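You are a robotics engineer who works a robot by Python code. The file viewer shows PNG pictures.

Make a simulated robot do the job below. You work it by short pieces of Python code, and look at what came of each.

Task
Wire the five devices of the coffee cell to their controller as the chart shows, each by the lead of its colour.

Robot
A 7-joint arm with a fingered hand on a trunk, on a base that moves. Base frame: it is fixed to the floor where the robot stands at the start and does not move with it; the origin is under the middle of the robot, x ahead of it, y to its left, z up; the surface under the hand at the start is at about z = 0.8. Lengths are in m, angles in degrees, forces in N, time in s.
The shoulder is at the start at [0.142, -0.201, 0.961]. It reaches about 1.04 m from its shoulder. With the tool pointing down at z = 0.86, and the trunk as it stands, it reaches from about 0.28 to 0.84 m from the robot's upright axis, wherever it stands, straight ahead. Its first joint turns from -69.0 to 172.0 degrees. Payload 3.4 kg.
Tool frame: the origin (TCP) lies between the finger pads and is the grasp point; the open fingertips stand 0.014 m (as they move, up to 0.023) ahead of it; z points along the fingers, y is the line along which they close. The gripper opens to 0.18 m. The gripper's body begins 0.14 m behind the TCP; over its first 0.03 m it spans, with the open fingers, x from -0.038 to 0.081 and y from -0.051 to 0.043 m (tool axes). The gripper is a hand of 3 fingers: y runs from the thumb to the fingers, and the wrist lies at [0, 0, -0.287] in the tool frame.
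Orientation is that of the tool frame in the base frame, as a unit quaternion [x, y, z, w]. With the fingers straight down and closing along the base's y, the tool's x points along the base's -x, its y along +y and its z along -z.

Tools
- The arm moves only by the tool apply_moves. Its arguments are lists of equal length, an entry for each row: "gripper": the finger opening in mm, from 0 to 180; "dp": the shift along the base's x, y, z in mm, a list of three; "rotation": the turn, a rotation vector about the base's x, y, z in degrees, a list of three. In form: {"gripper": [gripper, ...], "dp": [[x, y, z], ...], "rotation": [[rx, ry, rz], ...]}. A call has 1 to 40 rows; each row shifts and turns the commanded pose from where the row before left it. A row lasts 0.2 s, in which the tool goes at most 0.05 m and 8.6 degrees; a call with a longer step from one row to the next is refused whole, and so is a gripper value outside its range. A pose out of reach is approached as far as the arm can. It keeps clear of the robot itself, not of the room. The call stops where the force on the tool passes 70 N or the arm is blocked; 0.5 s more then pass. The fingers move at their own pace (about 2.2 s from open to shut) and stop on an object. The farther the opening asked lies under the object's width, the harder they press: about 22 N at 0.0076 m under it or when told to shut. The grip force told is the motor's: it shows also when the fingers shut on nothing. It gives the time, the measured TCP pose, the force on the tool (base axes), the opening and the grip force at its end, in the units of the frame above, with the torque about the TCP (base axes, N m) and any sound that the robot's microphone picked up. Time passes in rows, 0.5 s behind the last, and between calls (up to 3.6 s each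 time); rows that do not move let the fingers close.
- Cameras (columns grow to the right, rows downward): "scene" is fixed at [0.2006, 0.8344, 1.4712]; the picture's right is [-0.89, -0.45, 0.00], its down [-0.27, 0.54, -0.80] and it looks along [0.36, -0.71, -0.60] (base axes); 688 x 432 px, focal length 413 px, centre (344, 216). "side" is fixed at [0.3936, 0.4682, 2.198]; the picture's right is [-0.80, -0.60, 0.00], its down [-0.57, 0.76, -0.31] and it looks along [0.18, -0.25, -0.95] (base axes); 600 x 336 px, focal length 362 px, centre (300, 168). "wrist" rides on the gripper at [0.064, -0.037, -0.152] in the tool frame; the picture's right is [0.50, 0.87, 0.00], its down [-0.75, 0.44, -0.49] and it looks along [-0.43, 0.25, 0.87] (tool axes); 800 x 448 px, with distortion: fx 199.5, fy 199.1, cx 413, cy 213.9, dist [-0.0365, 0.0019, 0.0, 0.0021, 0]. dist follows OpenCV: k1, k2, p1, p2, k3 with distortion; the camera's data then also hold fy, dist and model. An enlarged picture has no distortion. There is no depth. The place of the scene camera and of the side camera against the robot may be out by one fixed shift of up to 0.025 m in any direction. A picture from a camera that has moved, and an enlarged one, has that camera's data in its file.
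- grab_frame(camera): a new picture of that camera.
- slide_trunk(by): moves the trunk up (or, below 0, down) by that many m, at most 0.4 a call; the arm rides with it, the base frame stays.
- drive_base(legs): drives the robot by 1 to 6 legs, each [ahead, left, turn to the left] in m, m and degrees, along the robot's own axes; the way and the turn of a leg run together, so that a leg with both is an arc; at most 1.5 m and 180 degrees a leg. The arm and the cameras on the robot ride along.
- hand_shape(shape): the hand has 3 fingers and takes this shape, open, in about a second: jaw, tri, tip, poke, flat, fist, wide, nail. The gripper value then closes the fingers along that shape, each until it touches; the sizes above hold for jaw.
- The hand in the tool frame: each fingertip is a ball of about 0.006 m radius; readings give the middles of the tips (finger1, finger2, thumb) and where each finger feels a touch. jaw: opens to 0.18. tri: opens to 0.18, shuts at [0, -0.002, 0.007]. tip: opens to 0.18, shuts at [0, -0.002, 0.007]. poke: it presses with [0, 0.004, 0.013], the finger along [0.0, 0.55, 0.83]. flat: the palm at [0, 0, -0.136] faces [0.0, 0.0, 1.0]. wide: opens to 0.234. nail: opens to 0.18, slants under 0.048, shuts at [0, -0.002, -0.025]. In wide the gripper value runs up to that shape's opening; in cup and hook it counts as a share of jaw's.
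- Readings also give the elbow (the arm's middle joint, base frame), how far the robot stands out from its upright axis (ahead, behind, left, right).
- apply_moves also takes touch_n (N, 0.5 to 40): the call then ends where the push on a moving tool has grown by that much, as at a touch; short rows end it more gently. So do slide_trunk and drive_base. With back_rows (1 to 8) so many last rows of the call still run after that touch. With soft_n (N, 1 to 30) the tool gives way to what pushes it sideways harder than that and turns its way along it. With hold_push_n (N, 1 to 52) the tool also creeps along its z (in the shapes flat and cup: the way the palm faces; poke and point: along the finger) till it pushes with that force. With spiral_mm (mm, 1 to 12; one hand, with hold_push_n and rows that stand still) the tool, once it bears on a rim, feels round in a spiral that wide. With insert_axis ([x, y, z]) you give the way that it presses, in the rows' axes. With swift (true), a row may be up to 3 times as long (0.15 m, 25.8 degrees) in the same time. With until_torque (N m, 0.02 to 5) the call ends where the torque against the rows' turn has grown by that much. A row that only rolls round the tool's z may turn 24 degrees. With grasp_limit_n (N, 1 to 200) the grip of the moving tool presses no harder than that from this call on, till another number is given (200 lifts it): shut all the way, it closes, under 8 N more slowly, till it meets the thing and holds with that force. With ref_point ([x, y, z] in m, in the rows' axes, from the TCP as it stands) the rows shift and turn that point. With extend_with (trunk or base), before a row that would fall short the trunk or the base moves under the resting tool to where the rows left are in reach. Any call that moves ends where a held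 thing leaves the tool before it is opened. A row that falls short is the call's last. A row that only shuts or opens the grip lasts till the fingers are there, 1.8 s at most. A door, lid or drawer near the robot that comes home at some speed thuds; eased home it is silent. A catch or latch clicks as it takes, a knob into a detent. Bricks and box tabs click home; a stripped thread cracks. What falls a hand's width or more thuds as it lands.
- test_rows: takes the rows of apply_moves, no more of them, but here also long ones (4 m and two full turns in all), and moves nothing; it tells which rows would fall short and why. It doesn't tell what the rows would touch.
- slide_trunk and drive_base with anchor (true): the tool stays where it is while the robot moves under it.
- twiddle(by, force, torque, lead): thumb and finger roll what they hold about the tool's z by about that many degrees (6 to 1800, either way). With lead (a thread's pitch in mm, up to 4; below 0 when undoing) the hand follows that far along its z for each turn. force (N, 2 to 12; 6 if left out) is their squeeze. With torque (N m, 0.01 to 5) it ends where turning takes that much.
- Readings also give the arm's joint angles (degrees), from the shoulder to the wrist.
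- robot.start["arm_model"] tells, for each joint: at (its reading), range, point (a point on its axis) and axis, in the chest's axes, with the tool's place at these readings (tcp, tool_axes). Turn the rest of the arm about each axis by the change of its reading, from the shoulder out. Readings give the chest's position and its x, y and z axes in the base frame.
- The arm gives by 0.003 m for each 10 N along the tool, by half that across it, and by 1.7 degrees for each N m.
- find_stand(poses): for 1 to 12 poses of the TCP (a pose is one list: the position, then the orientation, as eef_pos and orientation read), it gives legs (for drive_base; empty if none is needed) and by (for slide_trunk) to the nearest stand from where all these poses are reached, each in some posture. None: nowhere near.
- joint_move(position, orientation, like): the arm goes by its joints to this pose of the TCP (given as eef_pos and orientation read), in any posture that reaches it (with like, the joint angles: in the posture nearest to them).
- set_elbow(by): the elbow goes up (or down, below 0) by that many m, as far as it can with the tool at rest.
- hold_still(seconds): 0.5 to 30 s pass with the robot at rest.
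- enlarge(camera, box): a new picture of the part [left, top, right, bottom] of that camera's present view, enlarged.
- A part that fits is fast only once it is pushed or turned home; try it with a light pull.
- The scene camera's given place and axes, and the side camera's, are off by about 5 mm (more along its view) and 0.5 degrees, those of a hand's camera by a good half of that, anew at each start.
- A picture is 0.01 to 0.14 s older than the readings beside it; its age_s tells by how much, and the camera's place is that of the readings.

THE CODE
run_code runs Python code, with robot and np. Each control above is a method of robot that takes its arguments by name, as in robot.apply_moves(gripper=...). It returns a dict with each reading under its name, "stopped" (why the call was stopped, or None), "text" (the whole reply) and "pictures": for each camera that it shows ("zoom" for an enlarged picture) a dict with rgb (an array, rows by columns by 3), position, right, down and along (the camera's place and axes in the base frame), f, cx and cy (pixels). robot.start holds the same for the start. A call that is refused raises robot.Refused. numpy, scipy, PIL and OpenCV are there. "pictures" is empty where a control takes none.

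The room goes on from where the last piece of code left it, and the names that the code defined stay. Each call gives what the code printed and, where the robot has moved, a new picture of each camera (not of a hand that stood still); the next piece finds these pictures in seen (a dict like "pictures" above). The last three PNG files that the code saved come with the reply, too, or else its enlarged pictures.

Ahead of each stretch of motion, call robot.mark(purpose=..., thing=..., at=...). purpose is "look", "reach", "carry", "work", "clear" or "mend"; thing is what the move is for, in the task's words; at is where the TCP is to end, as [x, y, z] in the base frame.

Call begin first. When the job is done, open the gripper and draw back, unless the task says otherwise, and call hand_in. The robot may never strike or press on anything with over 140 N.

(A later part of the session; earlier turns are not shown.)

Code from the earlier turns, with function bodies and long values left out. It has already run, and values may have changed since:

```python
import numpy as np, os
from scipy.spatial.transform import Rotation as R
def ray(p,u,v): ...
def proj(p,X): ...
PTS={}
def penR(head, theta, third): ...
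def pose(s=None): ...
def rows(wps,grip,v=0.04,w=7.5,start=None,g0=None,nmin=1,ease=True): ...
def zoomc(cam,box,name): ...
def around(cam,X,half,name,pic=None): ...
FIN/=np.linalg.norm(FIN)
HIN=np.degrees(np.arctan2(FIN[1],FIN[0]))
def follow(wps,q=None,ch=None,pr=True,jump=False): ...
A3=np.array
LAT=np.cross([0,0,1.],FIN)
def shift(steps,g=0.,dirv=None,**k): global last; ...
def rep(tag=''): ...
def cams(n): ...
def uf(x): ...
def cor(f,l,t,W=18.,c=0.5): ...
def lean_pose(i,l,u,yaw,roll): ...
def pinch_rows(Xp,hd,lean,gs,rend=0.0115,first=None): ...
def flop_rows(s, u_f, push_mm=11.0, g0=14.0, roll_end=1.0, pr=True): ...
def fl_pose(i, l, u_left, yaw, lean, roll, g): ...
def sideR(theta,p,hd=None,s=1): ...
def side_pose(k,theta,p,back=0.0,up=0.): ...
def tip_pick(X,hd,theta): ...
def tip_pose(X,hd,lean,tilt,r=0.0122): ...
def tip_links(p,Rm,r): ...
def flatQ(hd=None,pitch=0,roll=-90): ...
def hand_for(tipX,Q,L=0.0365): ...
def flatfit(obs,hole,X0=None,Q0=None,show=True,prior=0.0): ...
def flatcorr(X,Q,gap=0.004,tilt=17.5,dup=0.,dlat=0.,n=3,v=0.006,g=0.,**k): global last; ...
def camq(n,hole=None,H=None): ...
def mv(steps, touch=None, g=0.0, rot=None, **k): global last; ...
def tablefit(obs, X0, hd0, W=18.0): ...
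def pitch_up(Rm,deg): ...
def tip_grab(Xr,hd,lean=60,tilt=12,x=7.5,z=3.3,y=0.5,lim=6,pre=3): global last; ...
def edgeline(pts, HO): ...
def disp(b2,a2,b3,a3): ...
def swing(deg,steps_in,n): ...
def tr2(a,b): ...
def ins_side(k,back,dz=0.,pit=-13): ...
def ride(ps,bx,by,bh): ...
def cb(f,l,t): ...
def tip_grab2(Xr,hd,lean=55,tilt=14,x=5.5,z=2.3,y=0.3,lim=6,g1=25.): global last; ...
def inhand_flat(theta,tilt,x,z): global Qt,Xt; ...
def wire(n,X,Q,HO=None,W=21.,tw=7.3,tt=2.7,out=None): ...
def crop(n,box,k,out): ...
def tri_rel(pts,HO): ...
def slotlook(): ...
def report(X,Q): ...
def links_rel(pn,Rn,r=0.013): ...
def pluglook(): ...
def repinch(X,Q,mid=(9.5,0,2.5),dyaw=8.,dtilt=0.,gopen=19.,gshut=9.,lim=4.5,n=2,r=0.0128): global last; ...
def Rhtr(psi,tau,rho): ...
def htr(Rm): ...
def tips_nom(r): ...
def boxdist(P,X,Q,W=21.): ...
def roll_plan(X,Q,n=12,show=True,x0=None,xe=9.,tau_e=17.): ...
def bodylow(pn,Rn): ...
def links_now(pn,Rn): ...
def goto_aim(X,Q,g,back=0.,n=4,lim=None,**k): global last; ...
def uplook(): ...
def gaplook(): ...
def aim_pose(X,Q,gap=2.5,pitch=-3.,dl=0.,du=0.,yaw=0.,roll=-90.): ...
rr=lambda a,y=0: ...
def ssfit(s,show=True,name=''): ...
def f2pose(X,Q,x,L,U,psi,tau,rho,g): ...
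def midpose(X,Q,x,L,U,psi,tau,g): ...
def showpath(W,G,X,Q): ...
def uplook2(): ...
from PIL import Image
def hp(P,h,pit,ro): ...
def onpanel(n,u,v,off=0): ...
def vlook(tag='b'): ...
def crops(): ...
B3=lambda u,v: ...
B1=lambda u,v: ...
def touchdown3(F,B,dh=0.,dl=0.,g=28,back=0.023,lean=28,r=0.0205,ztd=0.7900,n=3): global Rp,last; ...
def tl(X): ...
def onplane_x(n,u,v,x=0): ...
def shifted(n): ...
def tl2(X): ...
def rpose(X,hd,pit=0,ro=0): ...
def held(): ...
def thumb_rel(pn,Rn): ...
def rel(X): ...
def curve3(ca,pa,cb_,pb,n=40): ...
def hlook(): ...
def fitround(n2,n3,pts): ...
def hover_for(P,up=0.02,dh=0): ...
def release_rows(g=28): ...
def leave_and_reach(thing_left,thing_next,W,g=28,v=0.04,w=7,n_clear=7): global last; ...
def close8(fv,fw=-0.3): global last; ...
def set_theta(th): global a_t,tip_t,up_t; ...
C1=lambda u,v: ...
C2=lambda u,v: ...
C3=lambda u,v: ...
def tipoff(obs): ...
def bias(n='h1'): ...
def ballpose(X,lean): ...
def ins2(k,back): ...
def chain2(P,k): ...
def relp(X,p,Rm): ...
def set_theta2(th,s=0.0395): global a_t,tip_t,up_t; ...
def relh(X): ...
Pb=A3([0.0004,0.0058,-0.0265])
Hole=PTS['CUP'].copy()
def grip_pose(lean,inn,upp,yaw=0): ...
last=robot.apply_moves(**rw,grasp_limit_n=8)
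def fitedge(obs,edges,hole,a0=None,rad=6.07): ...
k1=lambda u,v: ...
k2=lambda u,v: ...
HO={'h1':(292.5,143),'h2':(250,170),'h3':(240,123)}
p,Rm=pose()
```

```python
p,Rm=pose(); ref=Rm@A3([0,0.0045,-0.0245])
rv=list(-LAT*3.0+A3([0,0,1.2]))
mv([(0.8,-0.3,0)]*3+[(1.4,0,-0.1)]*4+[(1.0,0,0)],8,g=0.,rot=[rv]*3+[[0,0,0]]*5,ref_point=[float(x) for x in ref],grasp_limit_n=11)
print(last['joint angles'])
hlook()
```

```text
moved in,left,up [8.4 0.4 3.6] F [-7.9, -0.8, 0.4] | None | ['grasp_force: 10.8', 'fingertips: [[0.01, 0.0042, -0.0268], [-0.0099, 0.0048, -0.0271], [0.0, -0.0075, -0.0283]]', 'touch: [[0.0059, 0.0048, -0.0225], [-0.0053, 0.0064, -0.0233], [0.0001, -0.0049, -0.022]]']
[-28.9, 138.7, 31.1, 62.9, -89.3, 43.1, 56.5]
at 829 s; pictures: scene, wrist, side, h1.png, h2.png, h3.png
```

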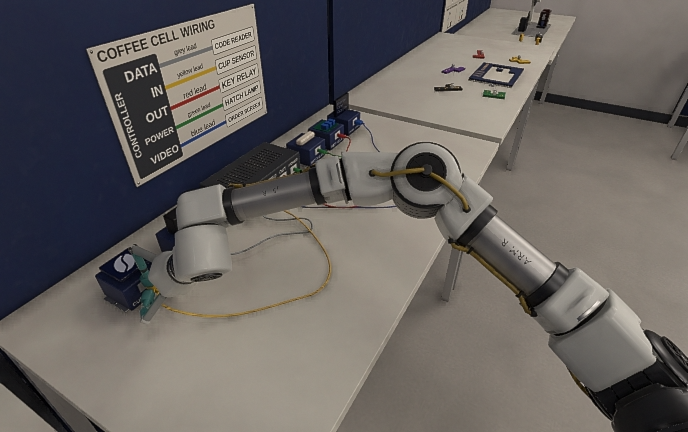

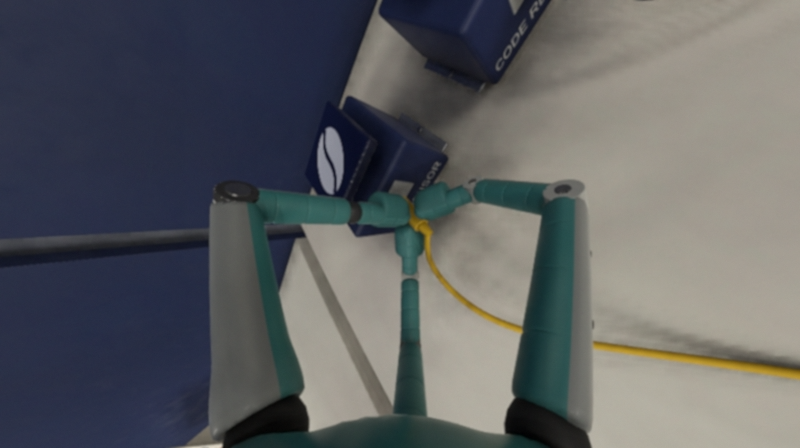

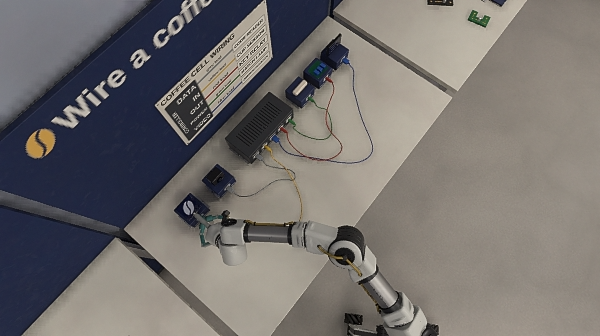

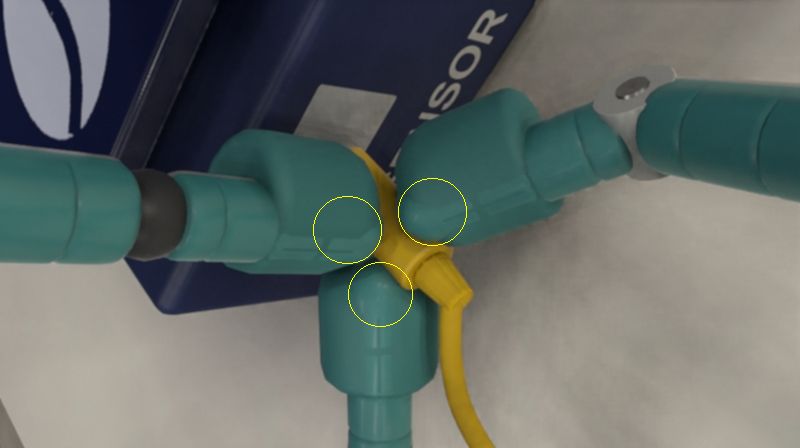

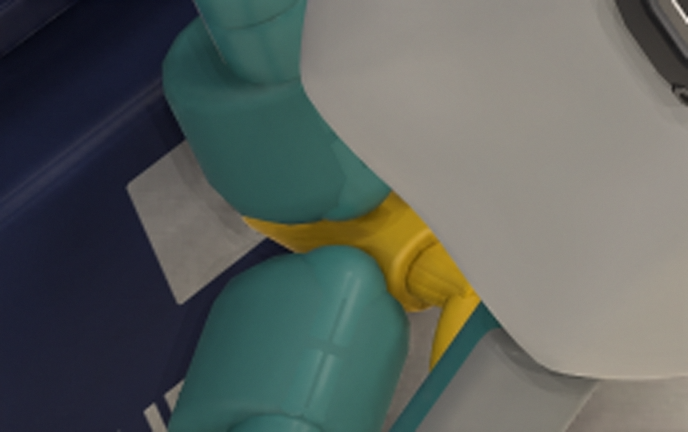

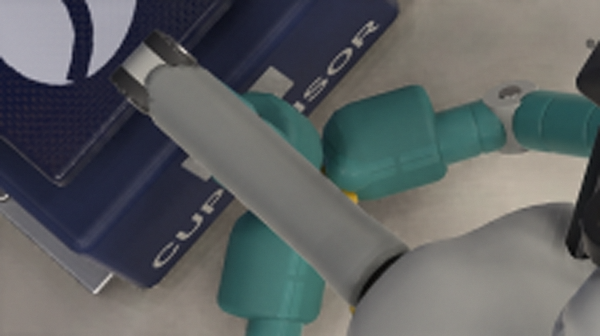

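```python
p,Rm=pose()
def hole_h1(TL,TR):
    # hole in the wrist picture from the plate's two visible corners
    c=cams('h1'); pr=lambda X: A3(proj(c,X))
    m=Hole-LAT*0.013
    return tuple(A3(TL)/2+A3(TR)/2+pr(Hole)-pr(m))
HO['h1']=hole_h1((321,84),(397,96)); print(HO['h1'])
off=tipoff([('h1',461,300),('h2',473,300)])
off=tipoff([('h1',428,267),('h2',427,270)])
for t_ in list(last['fingertips']): print(relh(p+Rm@A3(t_)))
print('lean',np.degrees(np.arcsin((Rm@A3([0,0,1.]))@FIN)),'yaw',np.degrees(np.arcsin((Rm@A3([1.,0,0]))@FIN)),last['moment'])
crop('h2',(360,200,520,340),4,'k2')
Wt=[(p+Rm@Pb-FIN*0.004+A3([0,0,-0.008])-penR(HIN,63,'thumb')@Pb,penR(HIN,63,'thumb'))]; Wt.append((Wt[0][0]+FIN*0.012,Wt[0][1]))
print(robot.test_rows(**rows(Wt,15,v=0.003,w=3))['text']); o=follow(Wt)
```

```text
(np.float64(330.42510730749746), np.float64(140.61041028750788))
tip in,left,up [-45.5   2.1   2.3] [0.6, 0.6]
tip in,left,up [-36.8   1.9   3. ] [0.3, 0.3]
[-31.2 -15.7   5.4]
[-31.5   4.2   5.2]
[-24.1  -5.8  15. ]
lean 47.02570118126808 yaw -0.9148551147264983 [0.0, -0.11, -0.02]
every row is in reach
fingertips at the last pose, as now bent (base frame): [[0.797, 0.492, 0.834], [0.797, 0.512, 0.833], [0.801, 0.502, 0.845]]
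[ -30.  135.   36.   77. -128.   44.   88.] err 0.0 margin 10 elbow [0.32 0.29 1.11] wrist [0.55 0.51 0.96]
[ -34.  134.   40.   74. -128.   44.   85.] err 0.0 margin 13 elbow [0.32 0.29 1.1 ] wrist [0.56 0.51 0.96]
at 829 s; pictures: scene, wrist, side, k2.png
```

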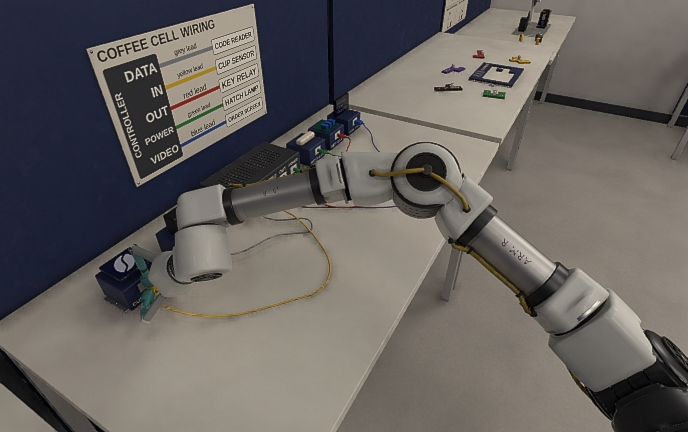

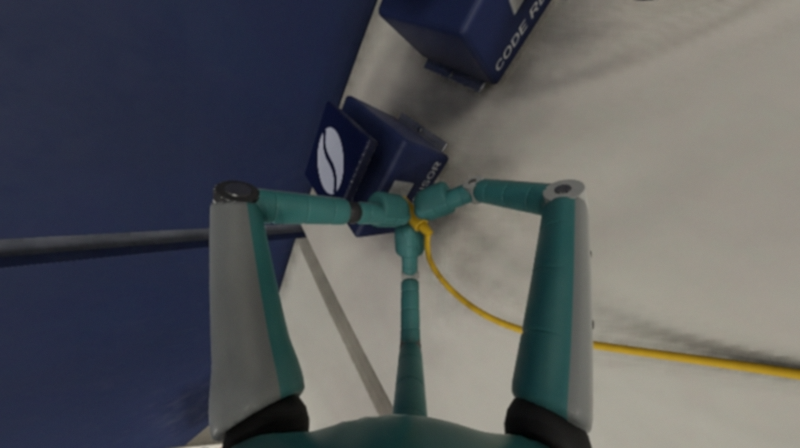

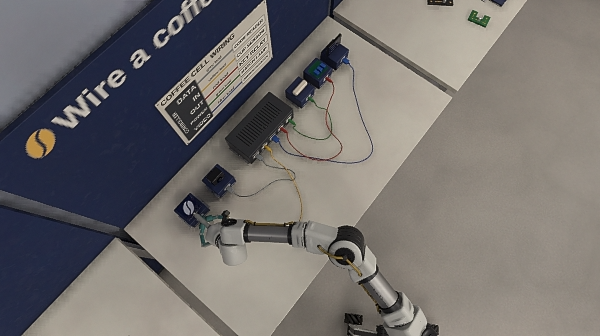

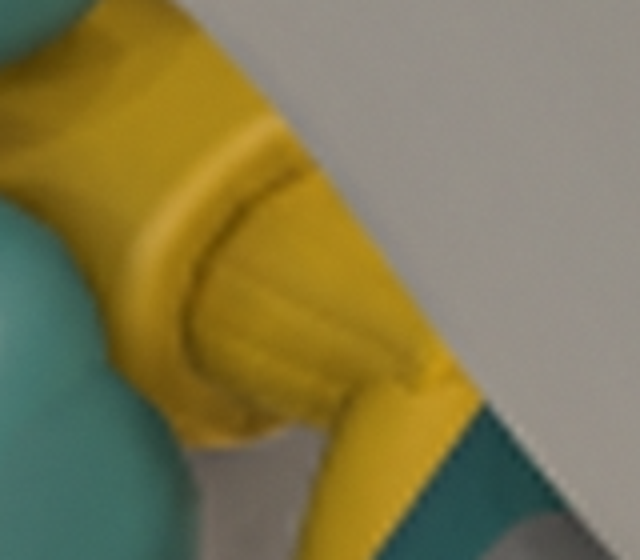

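```python
def hole_h1(TL,TR,half=0.0158):
    c=cams('h1'); pr=lambda X: A3(proj(c,X))
    return tuple(A3(TL)/2+A3(TR)/2+pr(Hole)-pr(Hole-LAT*half))
HO['h1']=hole_h1((321,84),(397,96)); print(HO['h1'])
off=tipoff([('h1',461,300),('h2',476,302)])
off=tipoff([('h1',428,267),('h2',428,271)])
for d_ in (33,35,43,45): print(d_,[np.round(proj(camq(n,HO),Hole-FIN*d_/1000),1) for n in ('h1','h2','h3')])
```

```text
(np.float64(324.0157933454022), np.float64(151.96226426553545))
tip in,left,up [-43.8   0.8  -0.4] [0.8, 0.8]
tip in,left,up [-34.9   0.6   0.3] [0.6, 0.6]
33 [array([421.2, 257. ]), array([427.1, 266.4]), array([340.9, 210.7])]
35 [array([427.7, 264.1]), array([438. , 272.3]), array([347., 216.])]
43 [array([454.7, 293.2]), array([481.9, 296.2]), array([371.7, 237.4])]
45 [array([461.7, 300.8]), array([492.9, 302.2]), array([377.8, 242.8])]
at 829 s; pictures: none, as the robot has not moved
```

```python
robot.mark(purpose="reach",thing="yellow plug in CUP SENSOR: cradle it for the push",at=[float(x) for x in Wt[0][0]])
p,Rm=pose(); ref=Rm@Pb
rv=list(-LAT*4.0)
mv([(-2.0,0,0),(-0.6,0,0),(-1.0,-0.1,-0.8),(-1.0,-0.1,-1.2),(-0.8,-0.1,-1.3),(-0.4,0,-1.3),(0,0,-1.3),(0,0,0),(0,0,0)],None,g=[0.,19.,19.,19.,19.,19.,0.,0.,0.],rot=[[0,0,0]]*2+[rv]*4+[[0,0,0]]*3,ref_point=[float(x) for x in ref],grasp_limit_n=10)
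hlook(); p,Rm=pose()
for t_ in list(last['fingertips']): print(relh(p+Rm@A3(t_)))
print(last['moment'],last['joint angles'],last['elbow'],'lean',np.degrees(np.arcsin((Rm@A3([0,0,1.]))@FIN)))
```

```text
moved in,left,up [ 1.5 -1.1  1.4] F [1.5, 0.0, 1.5] | None | ['mean force: [1.21, -0.2, 1.51]', 'grasp_force: 10.3', 'fingertips: [[0.008, 0.0044, -0.0266], [-0.0102, 0.0051, -0.0244], [-0.0001, -0.0101, -0.0265]]', 'touch: [[0.0047, 0.0038, -0.0258], [-0.0058, 0.0041, -0.026], [-0.0012, -0.0074, -0.0218]]']
[-32.8 -14.8  -0.4]
[-30.9   3.4  -1.8]
[-26.1  -7.   12.6]
[-0.03, 0.03, 0.01] [-27.1, 136.2, 32.8, 78.6, -127.4, 44.4, 91.1] [0.3147, 0.2907, 1.1241] lean 63.13013090750928
at 832 s; pictures: scene, wrist, side, h1.png, h2.png, h3.png
```

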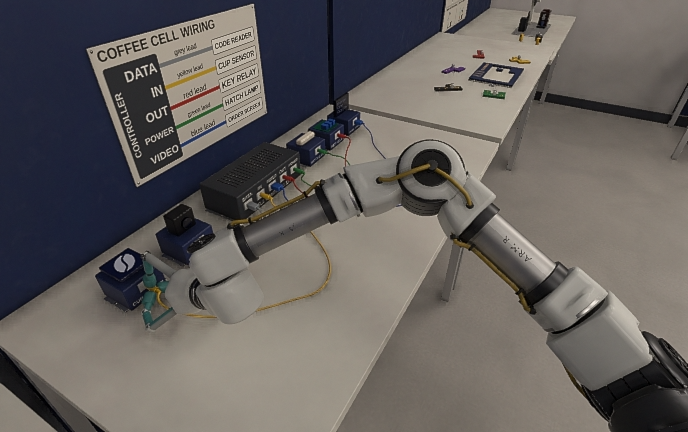

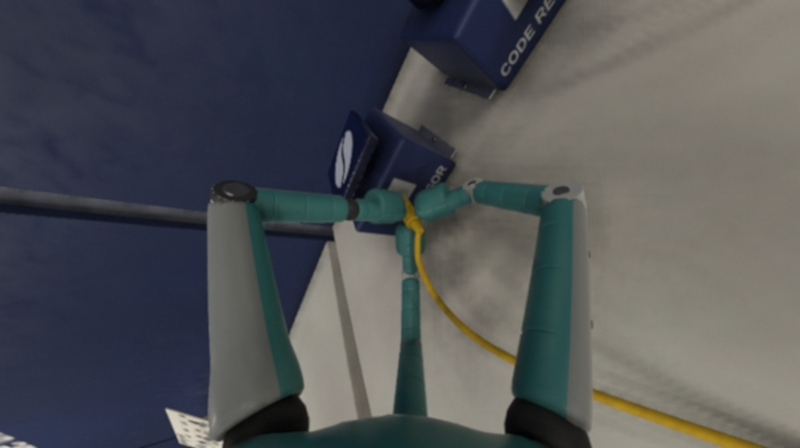

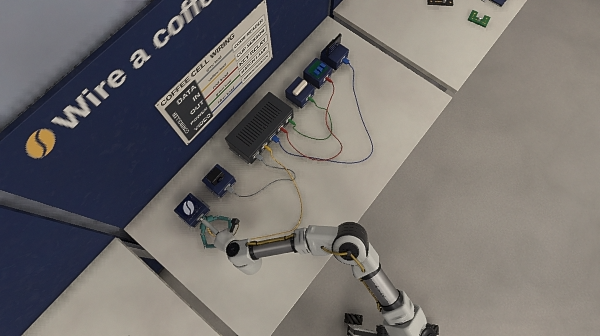

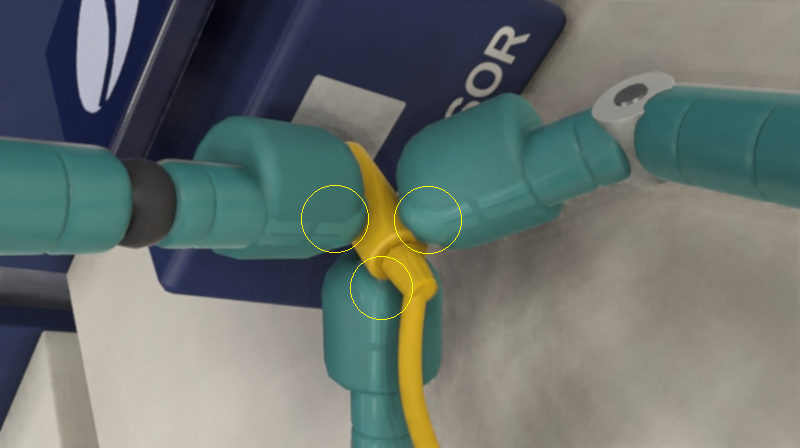

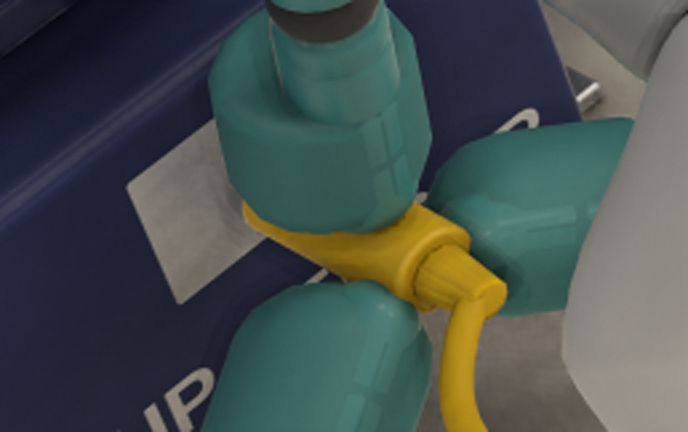

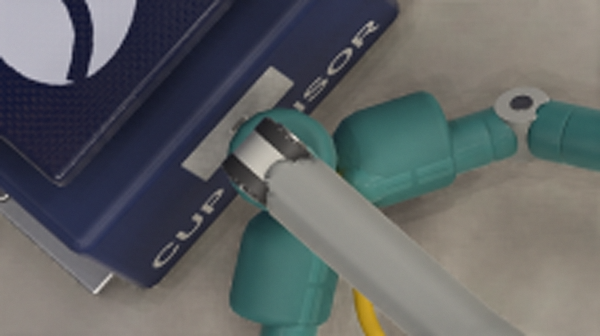

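```python
robot.mark(purpose="work",thing="yellow plug into CUP SENSOR",at=[float(x) for x in pose()[0]+FIN*0.007])
mv([(0.8,0.2,0.1),(1.2,0.1,0.1)]+[(1.4,0,0)]*7,20,g=0.,grasp_limit_n=16)
print(last['text'])
hlook()
```

```text
moved in,left,up [6.7 1.  0.2] F [-9.5, 0.0, 4.1] | None | ['grasp_force: 15.6', 'fingertips: [[0.008, 0.0044, -0.0266], [-0.0091, 0.0061, -0.0265], [-0.0006, -0.0087, -0.0275]]', 'touch: [[0.0048, 0.0035, -0.0261], [-0.0061, 0.0053, -0.0261], [0.0011, -0.0062, -0.0218]]', 'heard: snap']
clock: 834.4
eef_pos: [0.8173, 0.5012, 0.8292]
orientation: [-0.582, 0.62, -0.377, 0.365]
ft_force: [-9.5, 0.0, 4.1]
moment: [0.01, -0.11, 0.01]
opening: 0.0101
grasp_force: 15.6
shape: nail
fingertips: [[0.008, 0.0044, -0.0266], [-0.0091, 0.0061, -0.0265], [-0.0006, -0.0087, -0.0275]]
touch: [[0.0048, 0.0035, -0.0261], [-0.0061, 0.0053, -0.0261], [0.0011, -0.0062, -0.0218]]
joint angles: [-30.7, 135.0, 37.1, 75.9, -128.1, 44.6, 88.4]
elbow: [0.3173, 0.2867, 1.1088]
joints allow a turn about the tool's z of: [100.0, -270.0]
trunk travel left (down, up): [-0.078, 0.465]
robot x, y, heading: [-0.2448, 0.4928, 29.7]
stands out: [0.925, 0.29, 0.268, 0.546]
chest position: [-0.1333, 0.5562, 0.9732]
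chest axes: [[0.7922, 0.4543, -0.4076], [-0.496, 0.8683, 0.0036], [0.3555, 0.1993, 0.9132]]
heard: snap
at 834 s; pictures: scene, wrist, side, h1.png, h2.png, h3.png
```

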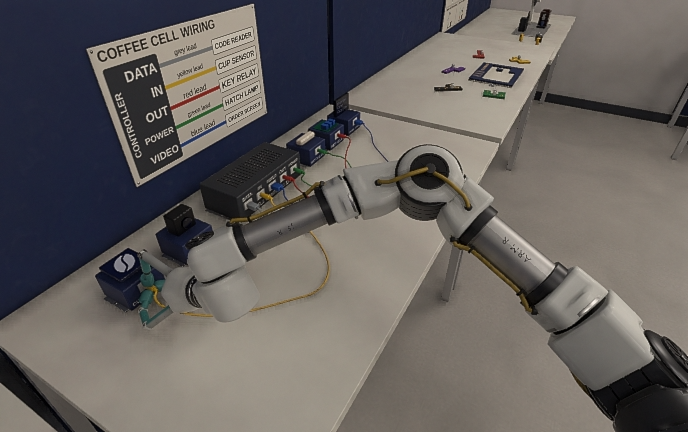

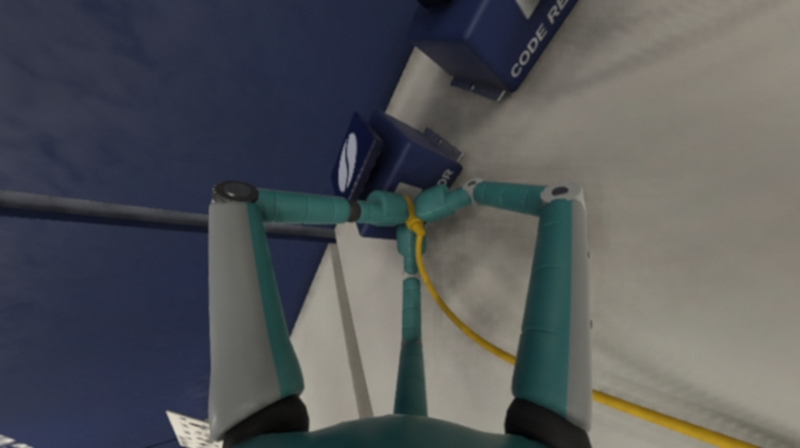

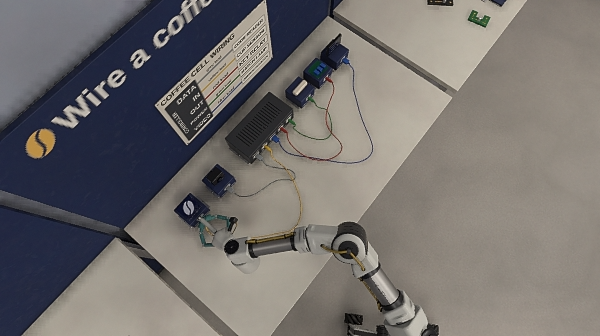

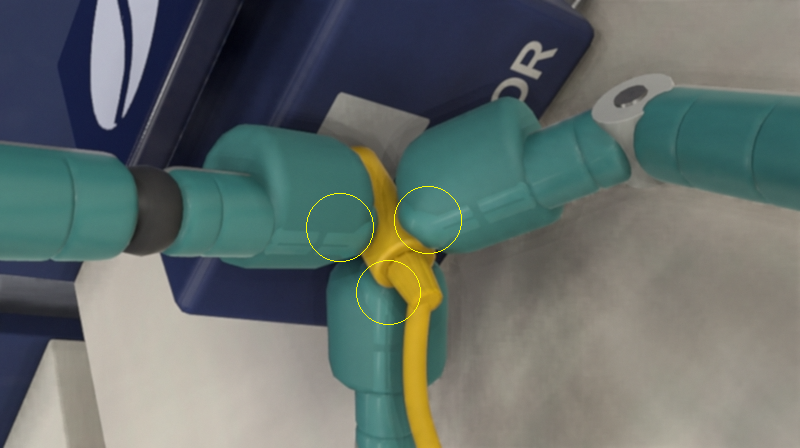

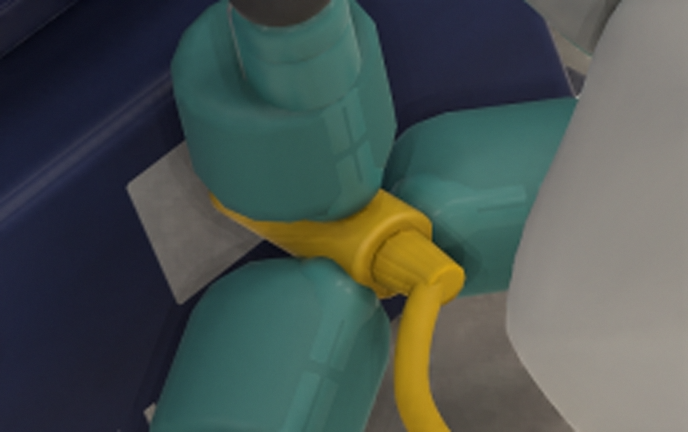

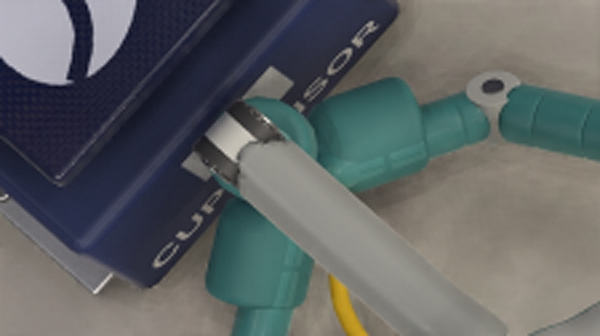

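```python
shift([-2.2,-2.2,-1.6,-1.0,0,0],grasp_limit_n=12)
hlook()
```

```text
moved in,left,up [-2.8  0.3  0.4] F [1.9, 0.4, 4.5] [2.4, 0.22, 3.62] | None | ['grasp_force: 12.2', 'fingertips: [[0.008, 0.0044, -0.0266], [-0.0088, 0.0048, -0.0263], [-0.0003, -0.0096, -0.0248]]', 'touch: [[0.0061, 0.0035, -0.0261], [-0.0065, 0.0038, -0.0259], [-0.0002, -0.0066, -0.0204]]']
at 836 s; pictures: scene, wrist, side, h1.png, h2.png, h3.png
```

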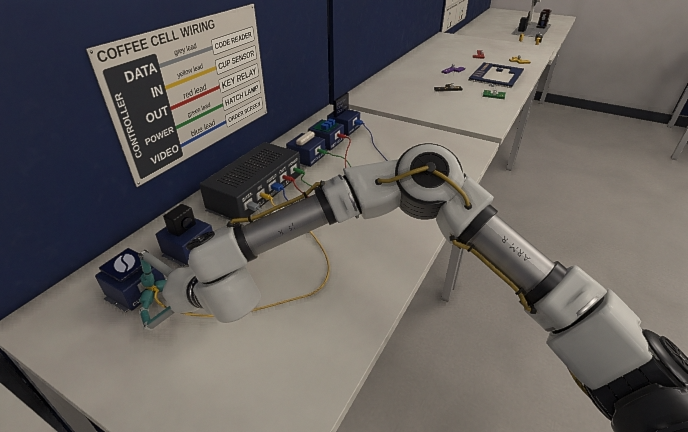

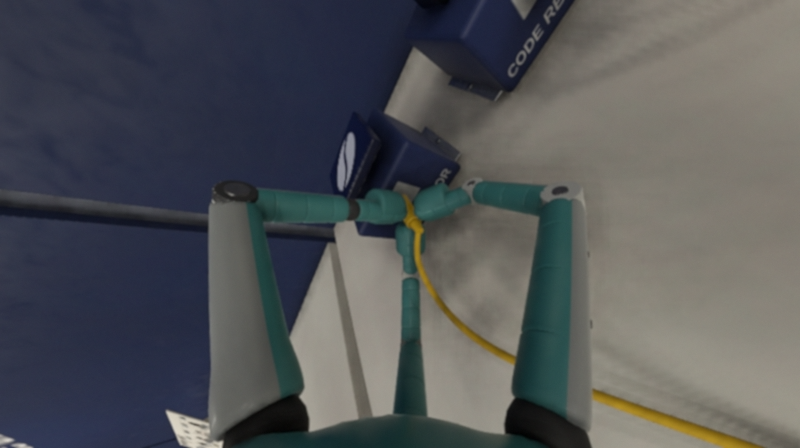

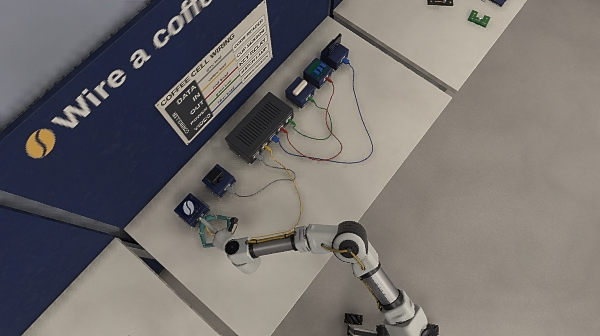

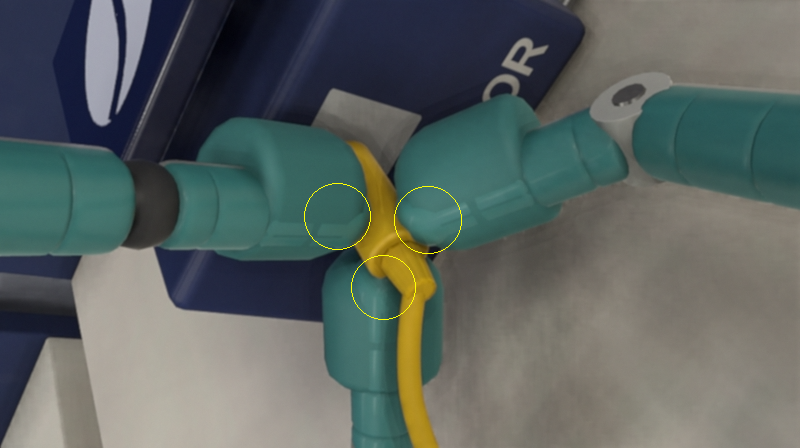

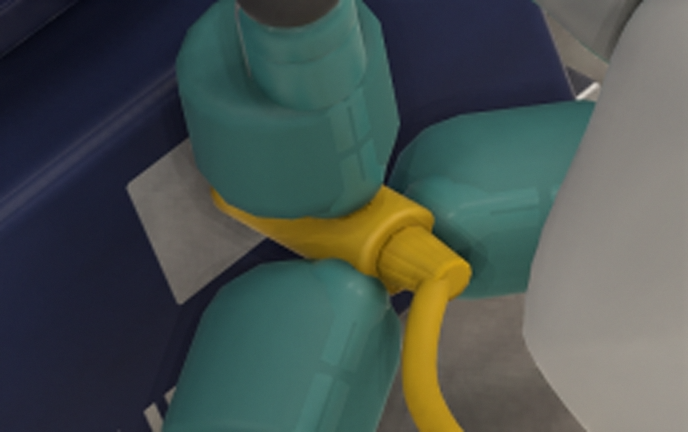

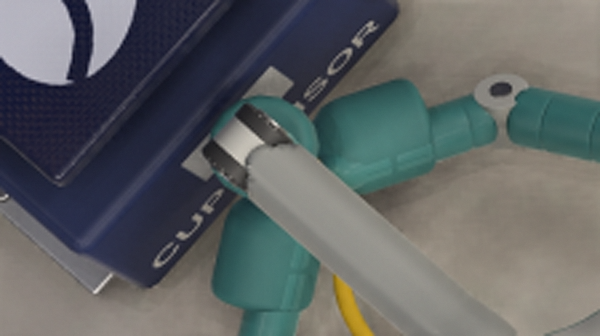

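```python
p0,R0=pose(); up=A3([0,0,1.])
r1=dict(gripper=[13.,19.,22.,25.,28.],dp=[list(FIN*0.8),list(-FIN*3+up*2),list(-FIN*5+up*5),list(-FIN*6+up*10),list(-FIN*8+up*15)],rotation=[[0,0,0]]*3+[list(LAT*2),list(LAT*4)])
st=(p0+np.sum(r1['dp'],0)/1000,R.from_rotvec(LAT*np.radians(6)).as_matrix()@R0)
W=[(A3([0.745,0.495,0.915]),penR(2,48,'thumb')),(A3([0.64,0.46,0.985]),penR(12,40,'thumb'))]
r2=rows(W,70,v=0.04,w=7,start=st,g0=28); rw={k:r1[k]+r2[k] for k in r1}
print(len(rw['dp']),robot.test_rows(**rw)['text'])
robot.mark(purpose="clear",thing="yellow plug in CUP SENSOR",at=[float(x) for x in W[-1][0]])
last=robot.apply_moves(**rw,grasp_limit_n=200); rep('clear')
around('side',(PTS['CUP']+PTS['CODE'])/2-FIN*0.02,36,'f1')
around('side',PTS['VIDEO']-FIN*0.02,42,'f2')
around('side',PTS['RELAY']-FIN*0.02,42,'f3')
```

```text
13 every row is in reach
fingertips at the last pose, as now bent (base frame): [[0.622, 0.446, 1.0], [0.618, 0.464, 1.0], [0.631, 0.458, 1.009]]
clear None [0.6404, 0.459, 0.9832] [-0.2, 0.0, 0.1] ['clock: 839.7', 'opening: 0.07', 'grasp_force: 0.0', 'fingertips: [[0.0361, 0.0219, 0.0051], [-0.0355, 0.02, 0.0049], [0.0005, -0.0413, 0.0051]]']
at 840 s; pictures: scene, wrist, side, f1.png, f2.png, f3.png
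```

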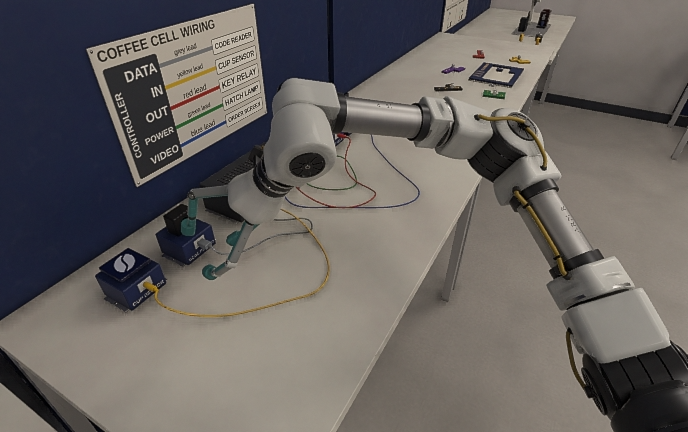

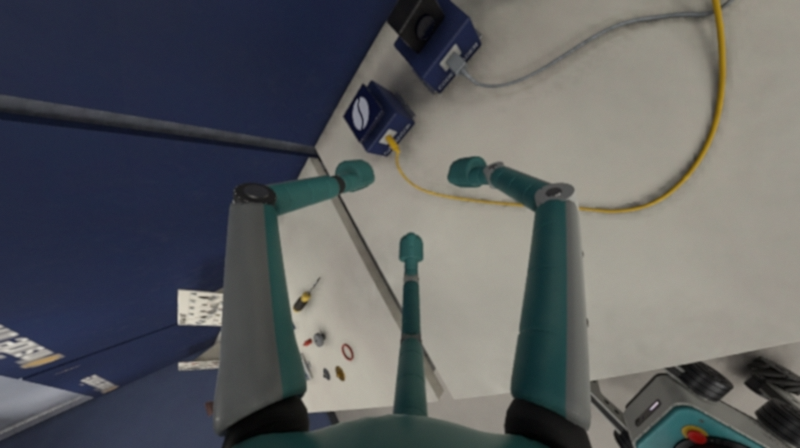

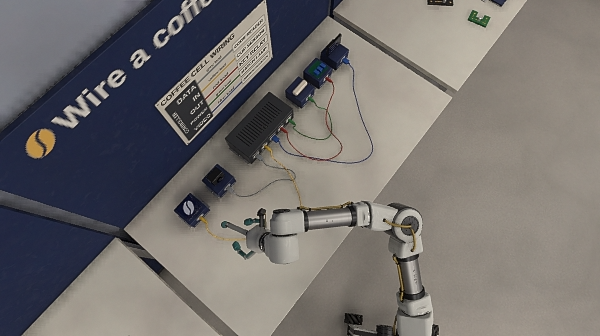

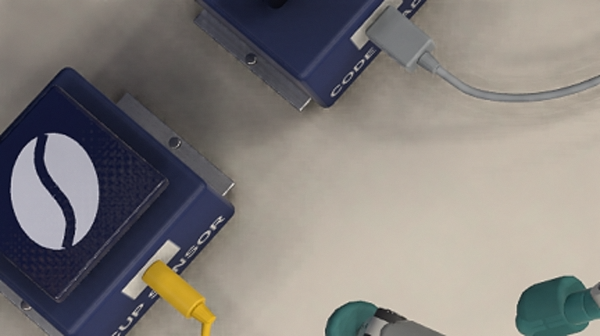

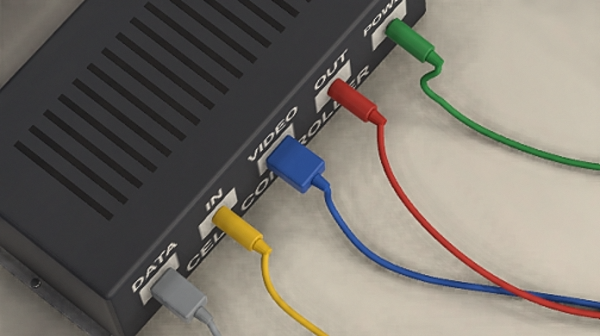

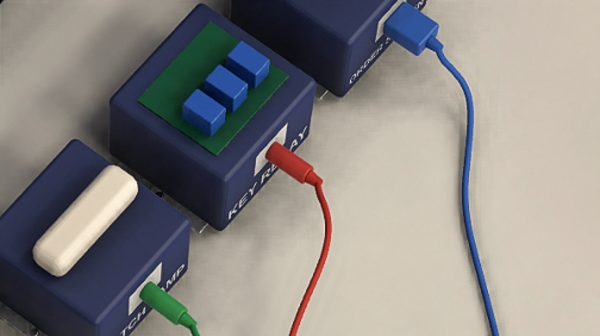

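```python
from PIL import ImageDraw
def tile(cam,k,half=12):
    n='t_'+k; around(cam,PTS[k]-FIN*0.018,half,n)
    im=Image.open(n+'.png').convert('RGB'); d=ImageDraw.Draw(im); c=cams(n)
    for s in (0,0.0365):
        u,v=proj(c,PTS[k]-FIN*s); d.line([u-6,v,u+6,v],fill=(255,0,255)); d.line([u,v-6,u,v+6],fill=(255,0,255))
    d.text((5,5),k,fill=(255,255,0)); return im
prs=[('DATA','CODE'),('VIDEO','SCREEN'),('POWER','LAMP'),('OUT','RELAY'),('IN','CUP')]
tl={k:tile('side',k) for pr in prs for k in pr}
w,h=tl['DATA'].size
def mont(ps,name):
    M=Image.new('RGB',(2*w,len(ps)*h))
    for i,pr in enumerate(ps):
        for j,k in enumerate(pr): M.paste(tl[k].resize((w,h)),(j*w,i*h))
    M.save(name)
zoomc('scene',[80,0,280,200],'chart')
mont(prs[:2],'m1.png'); mont(prs[2:],'m2.png')
Image.open('chart.png').save('m3.png')
```

```text
at 840 s; pictures: m1.png, m2.png, m3.png
```

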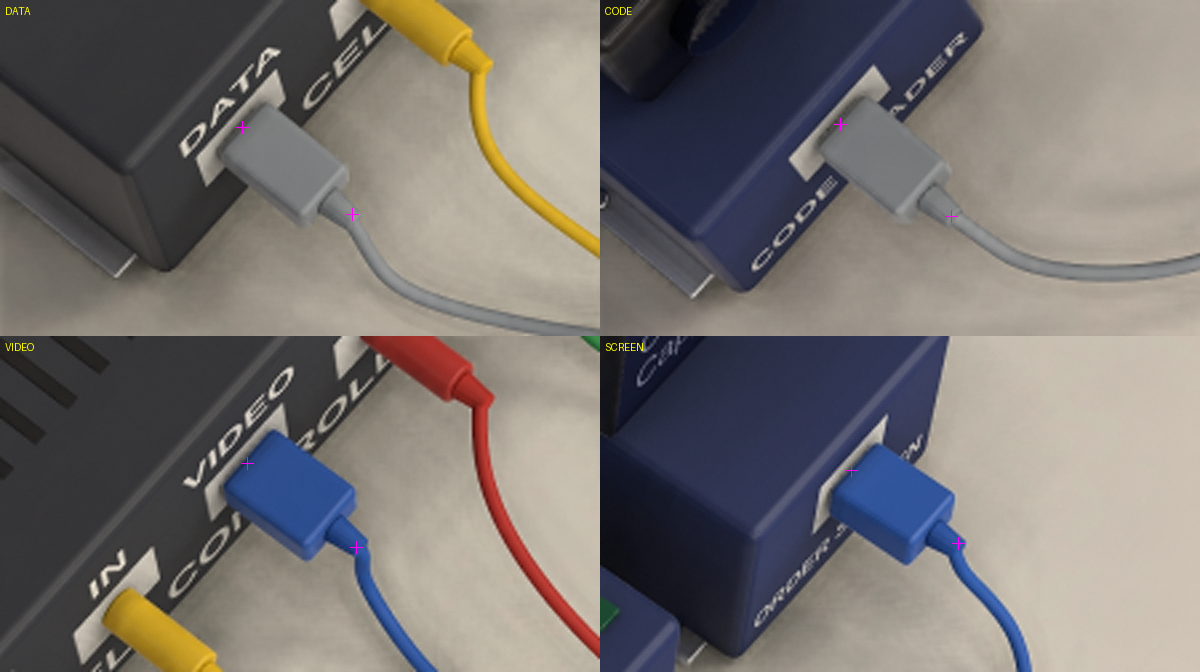

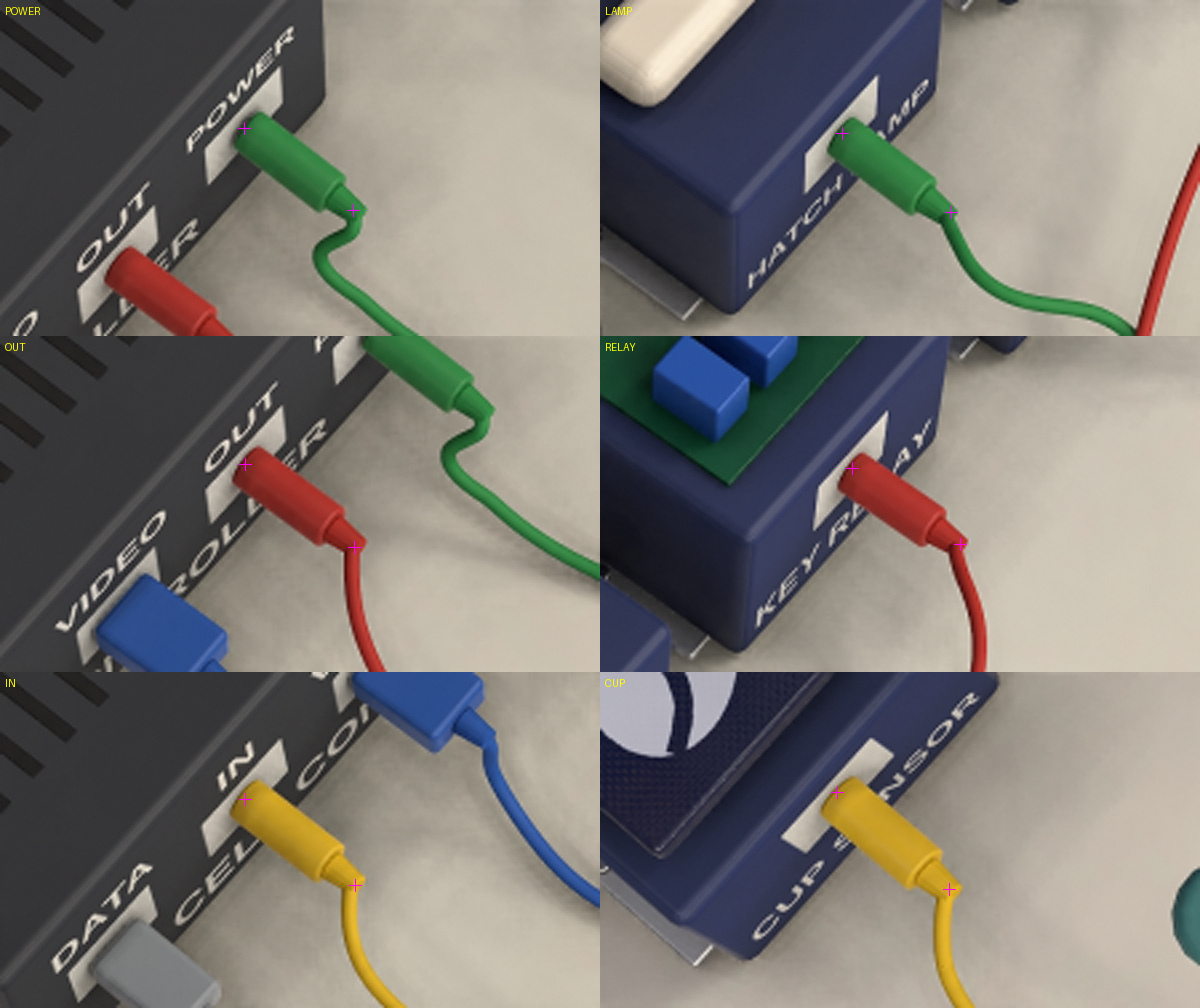

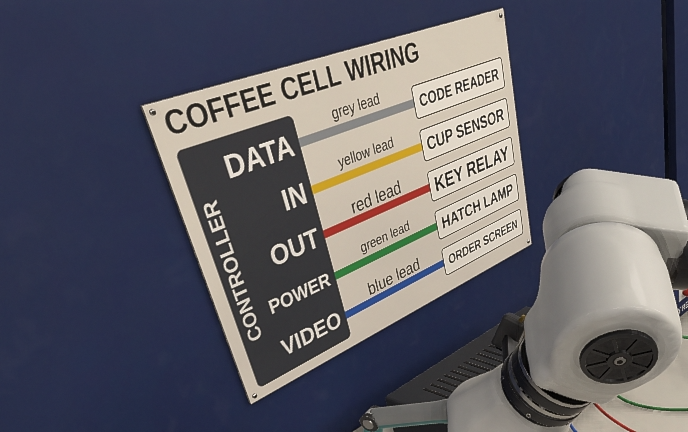

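```python
def tile2(k):
    n='t_'+k; im=Image.open(n+'.png').convert('RGB'); u,v=proj(cams(n),PTS[k]-FIN*0.010)
    return im.crop((int(u-90),int(v-80),int(u+110),int(v+90))).resize((700,595),Image.BICUBIC)
M=Image.new('RGB',(1400,1190))
for i,k in enumerate(['DATA','CODE','VIDEO','SCREEN']): M.paste(tile2(k),((i%2)*700,(i//2)*595))
M.save('m1.png')
crop('c2',(130,40,520,360),3,'m2')
```

```text
at 840 s; pictures: m1.png, m2.png
```

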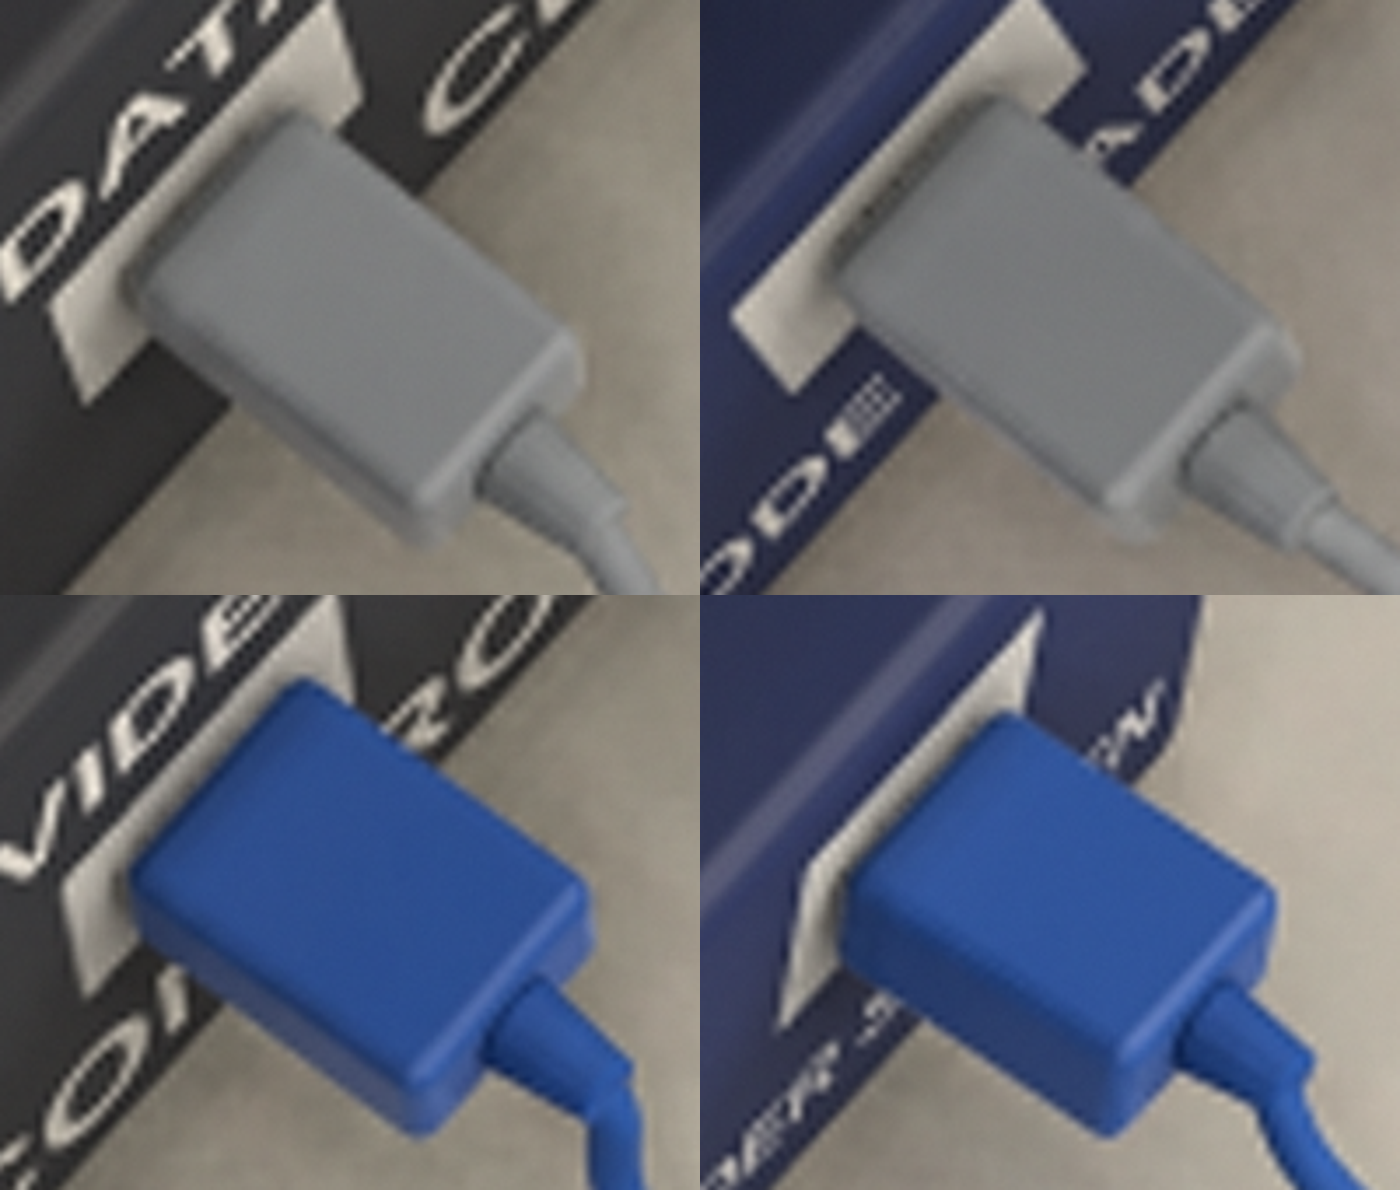

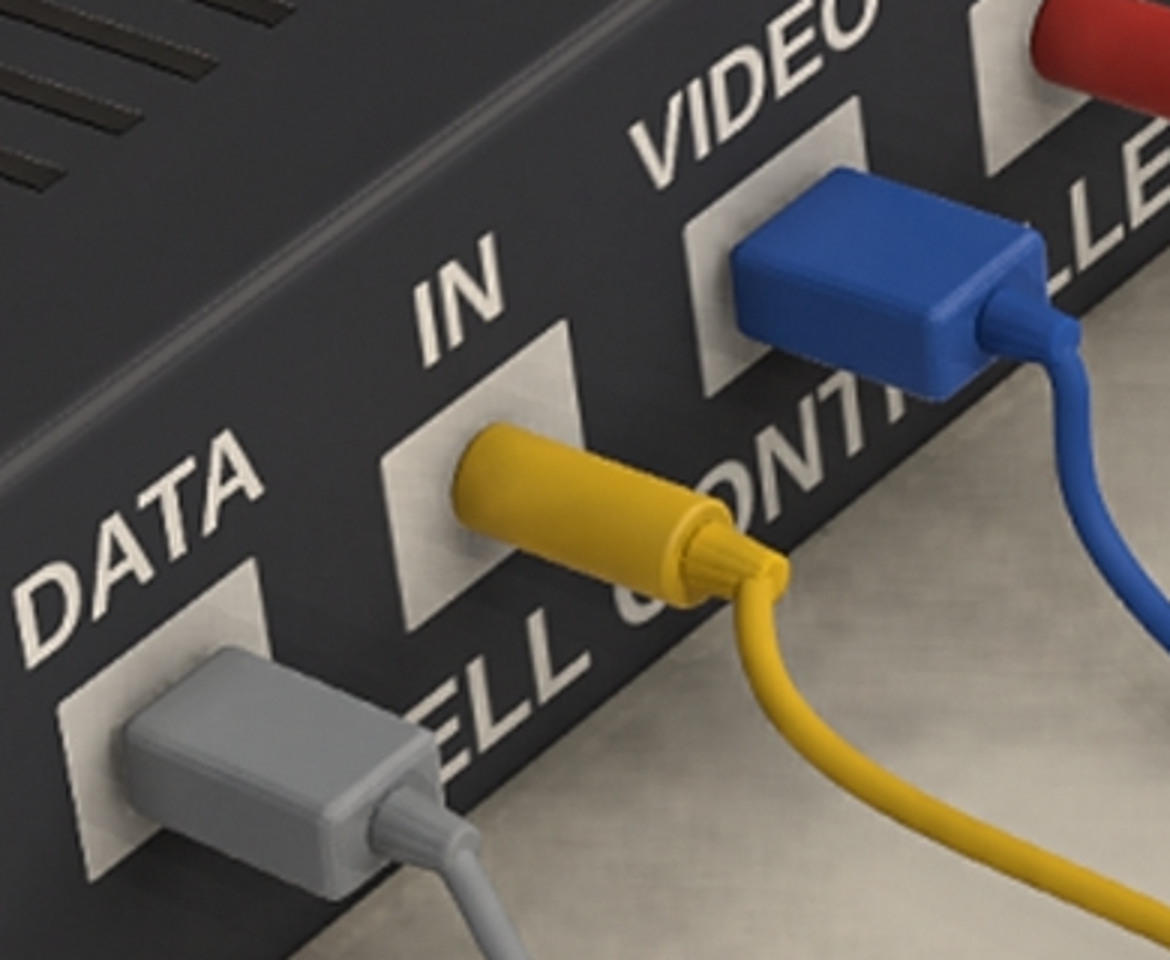

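Request:
hand_in()

```text
Handed in.
```

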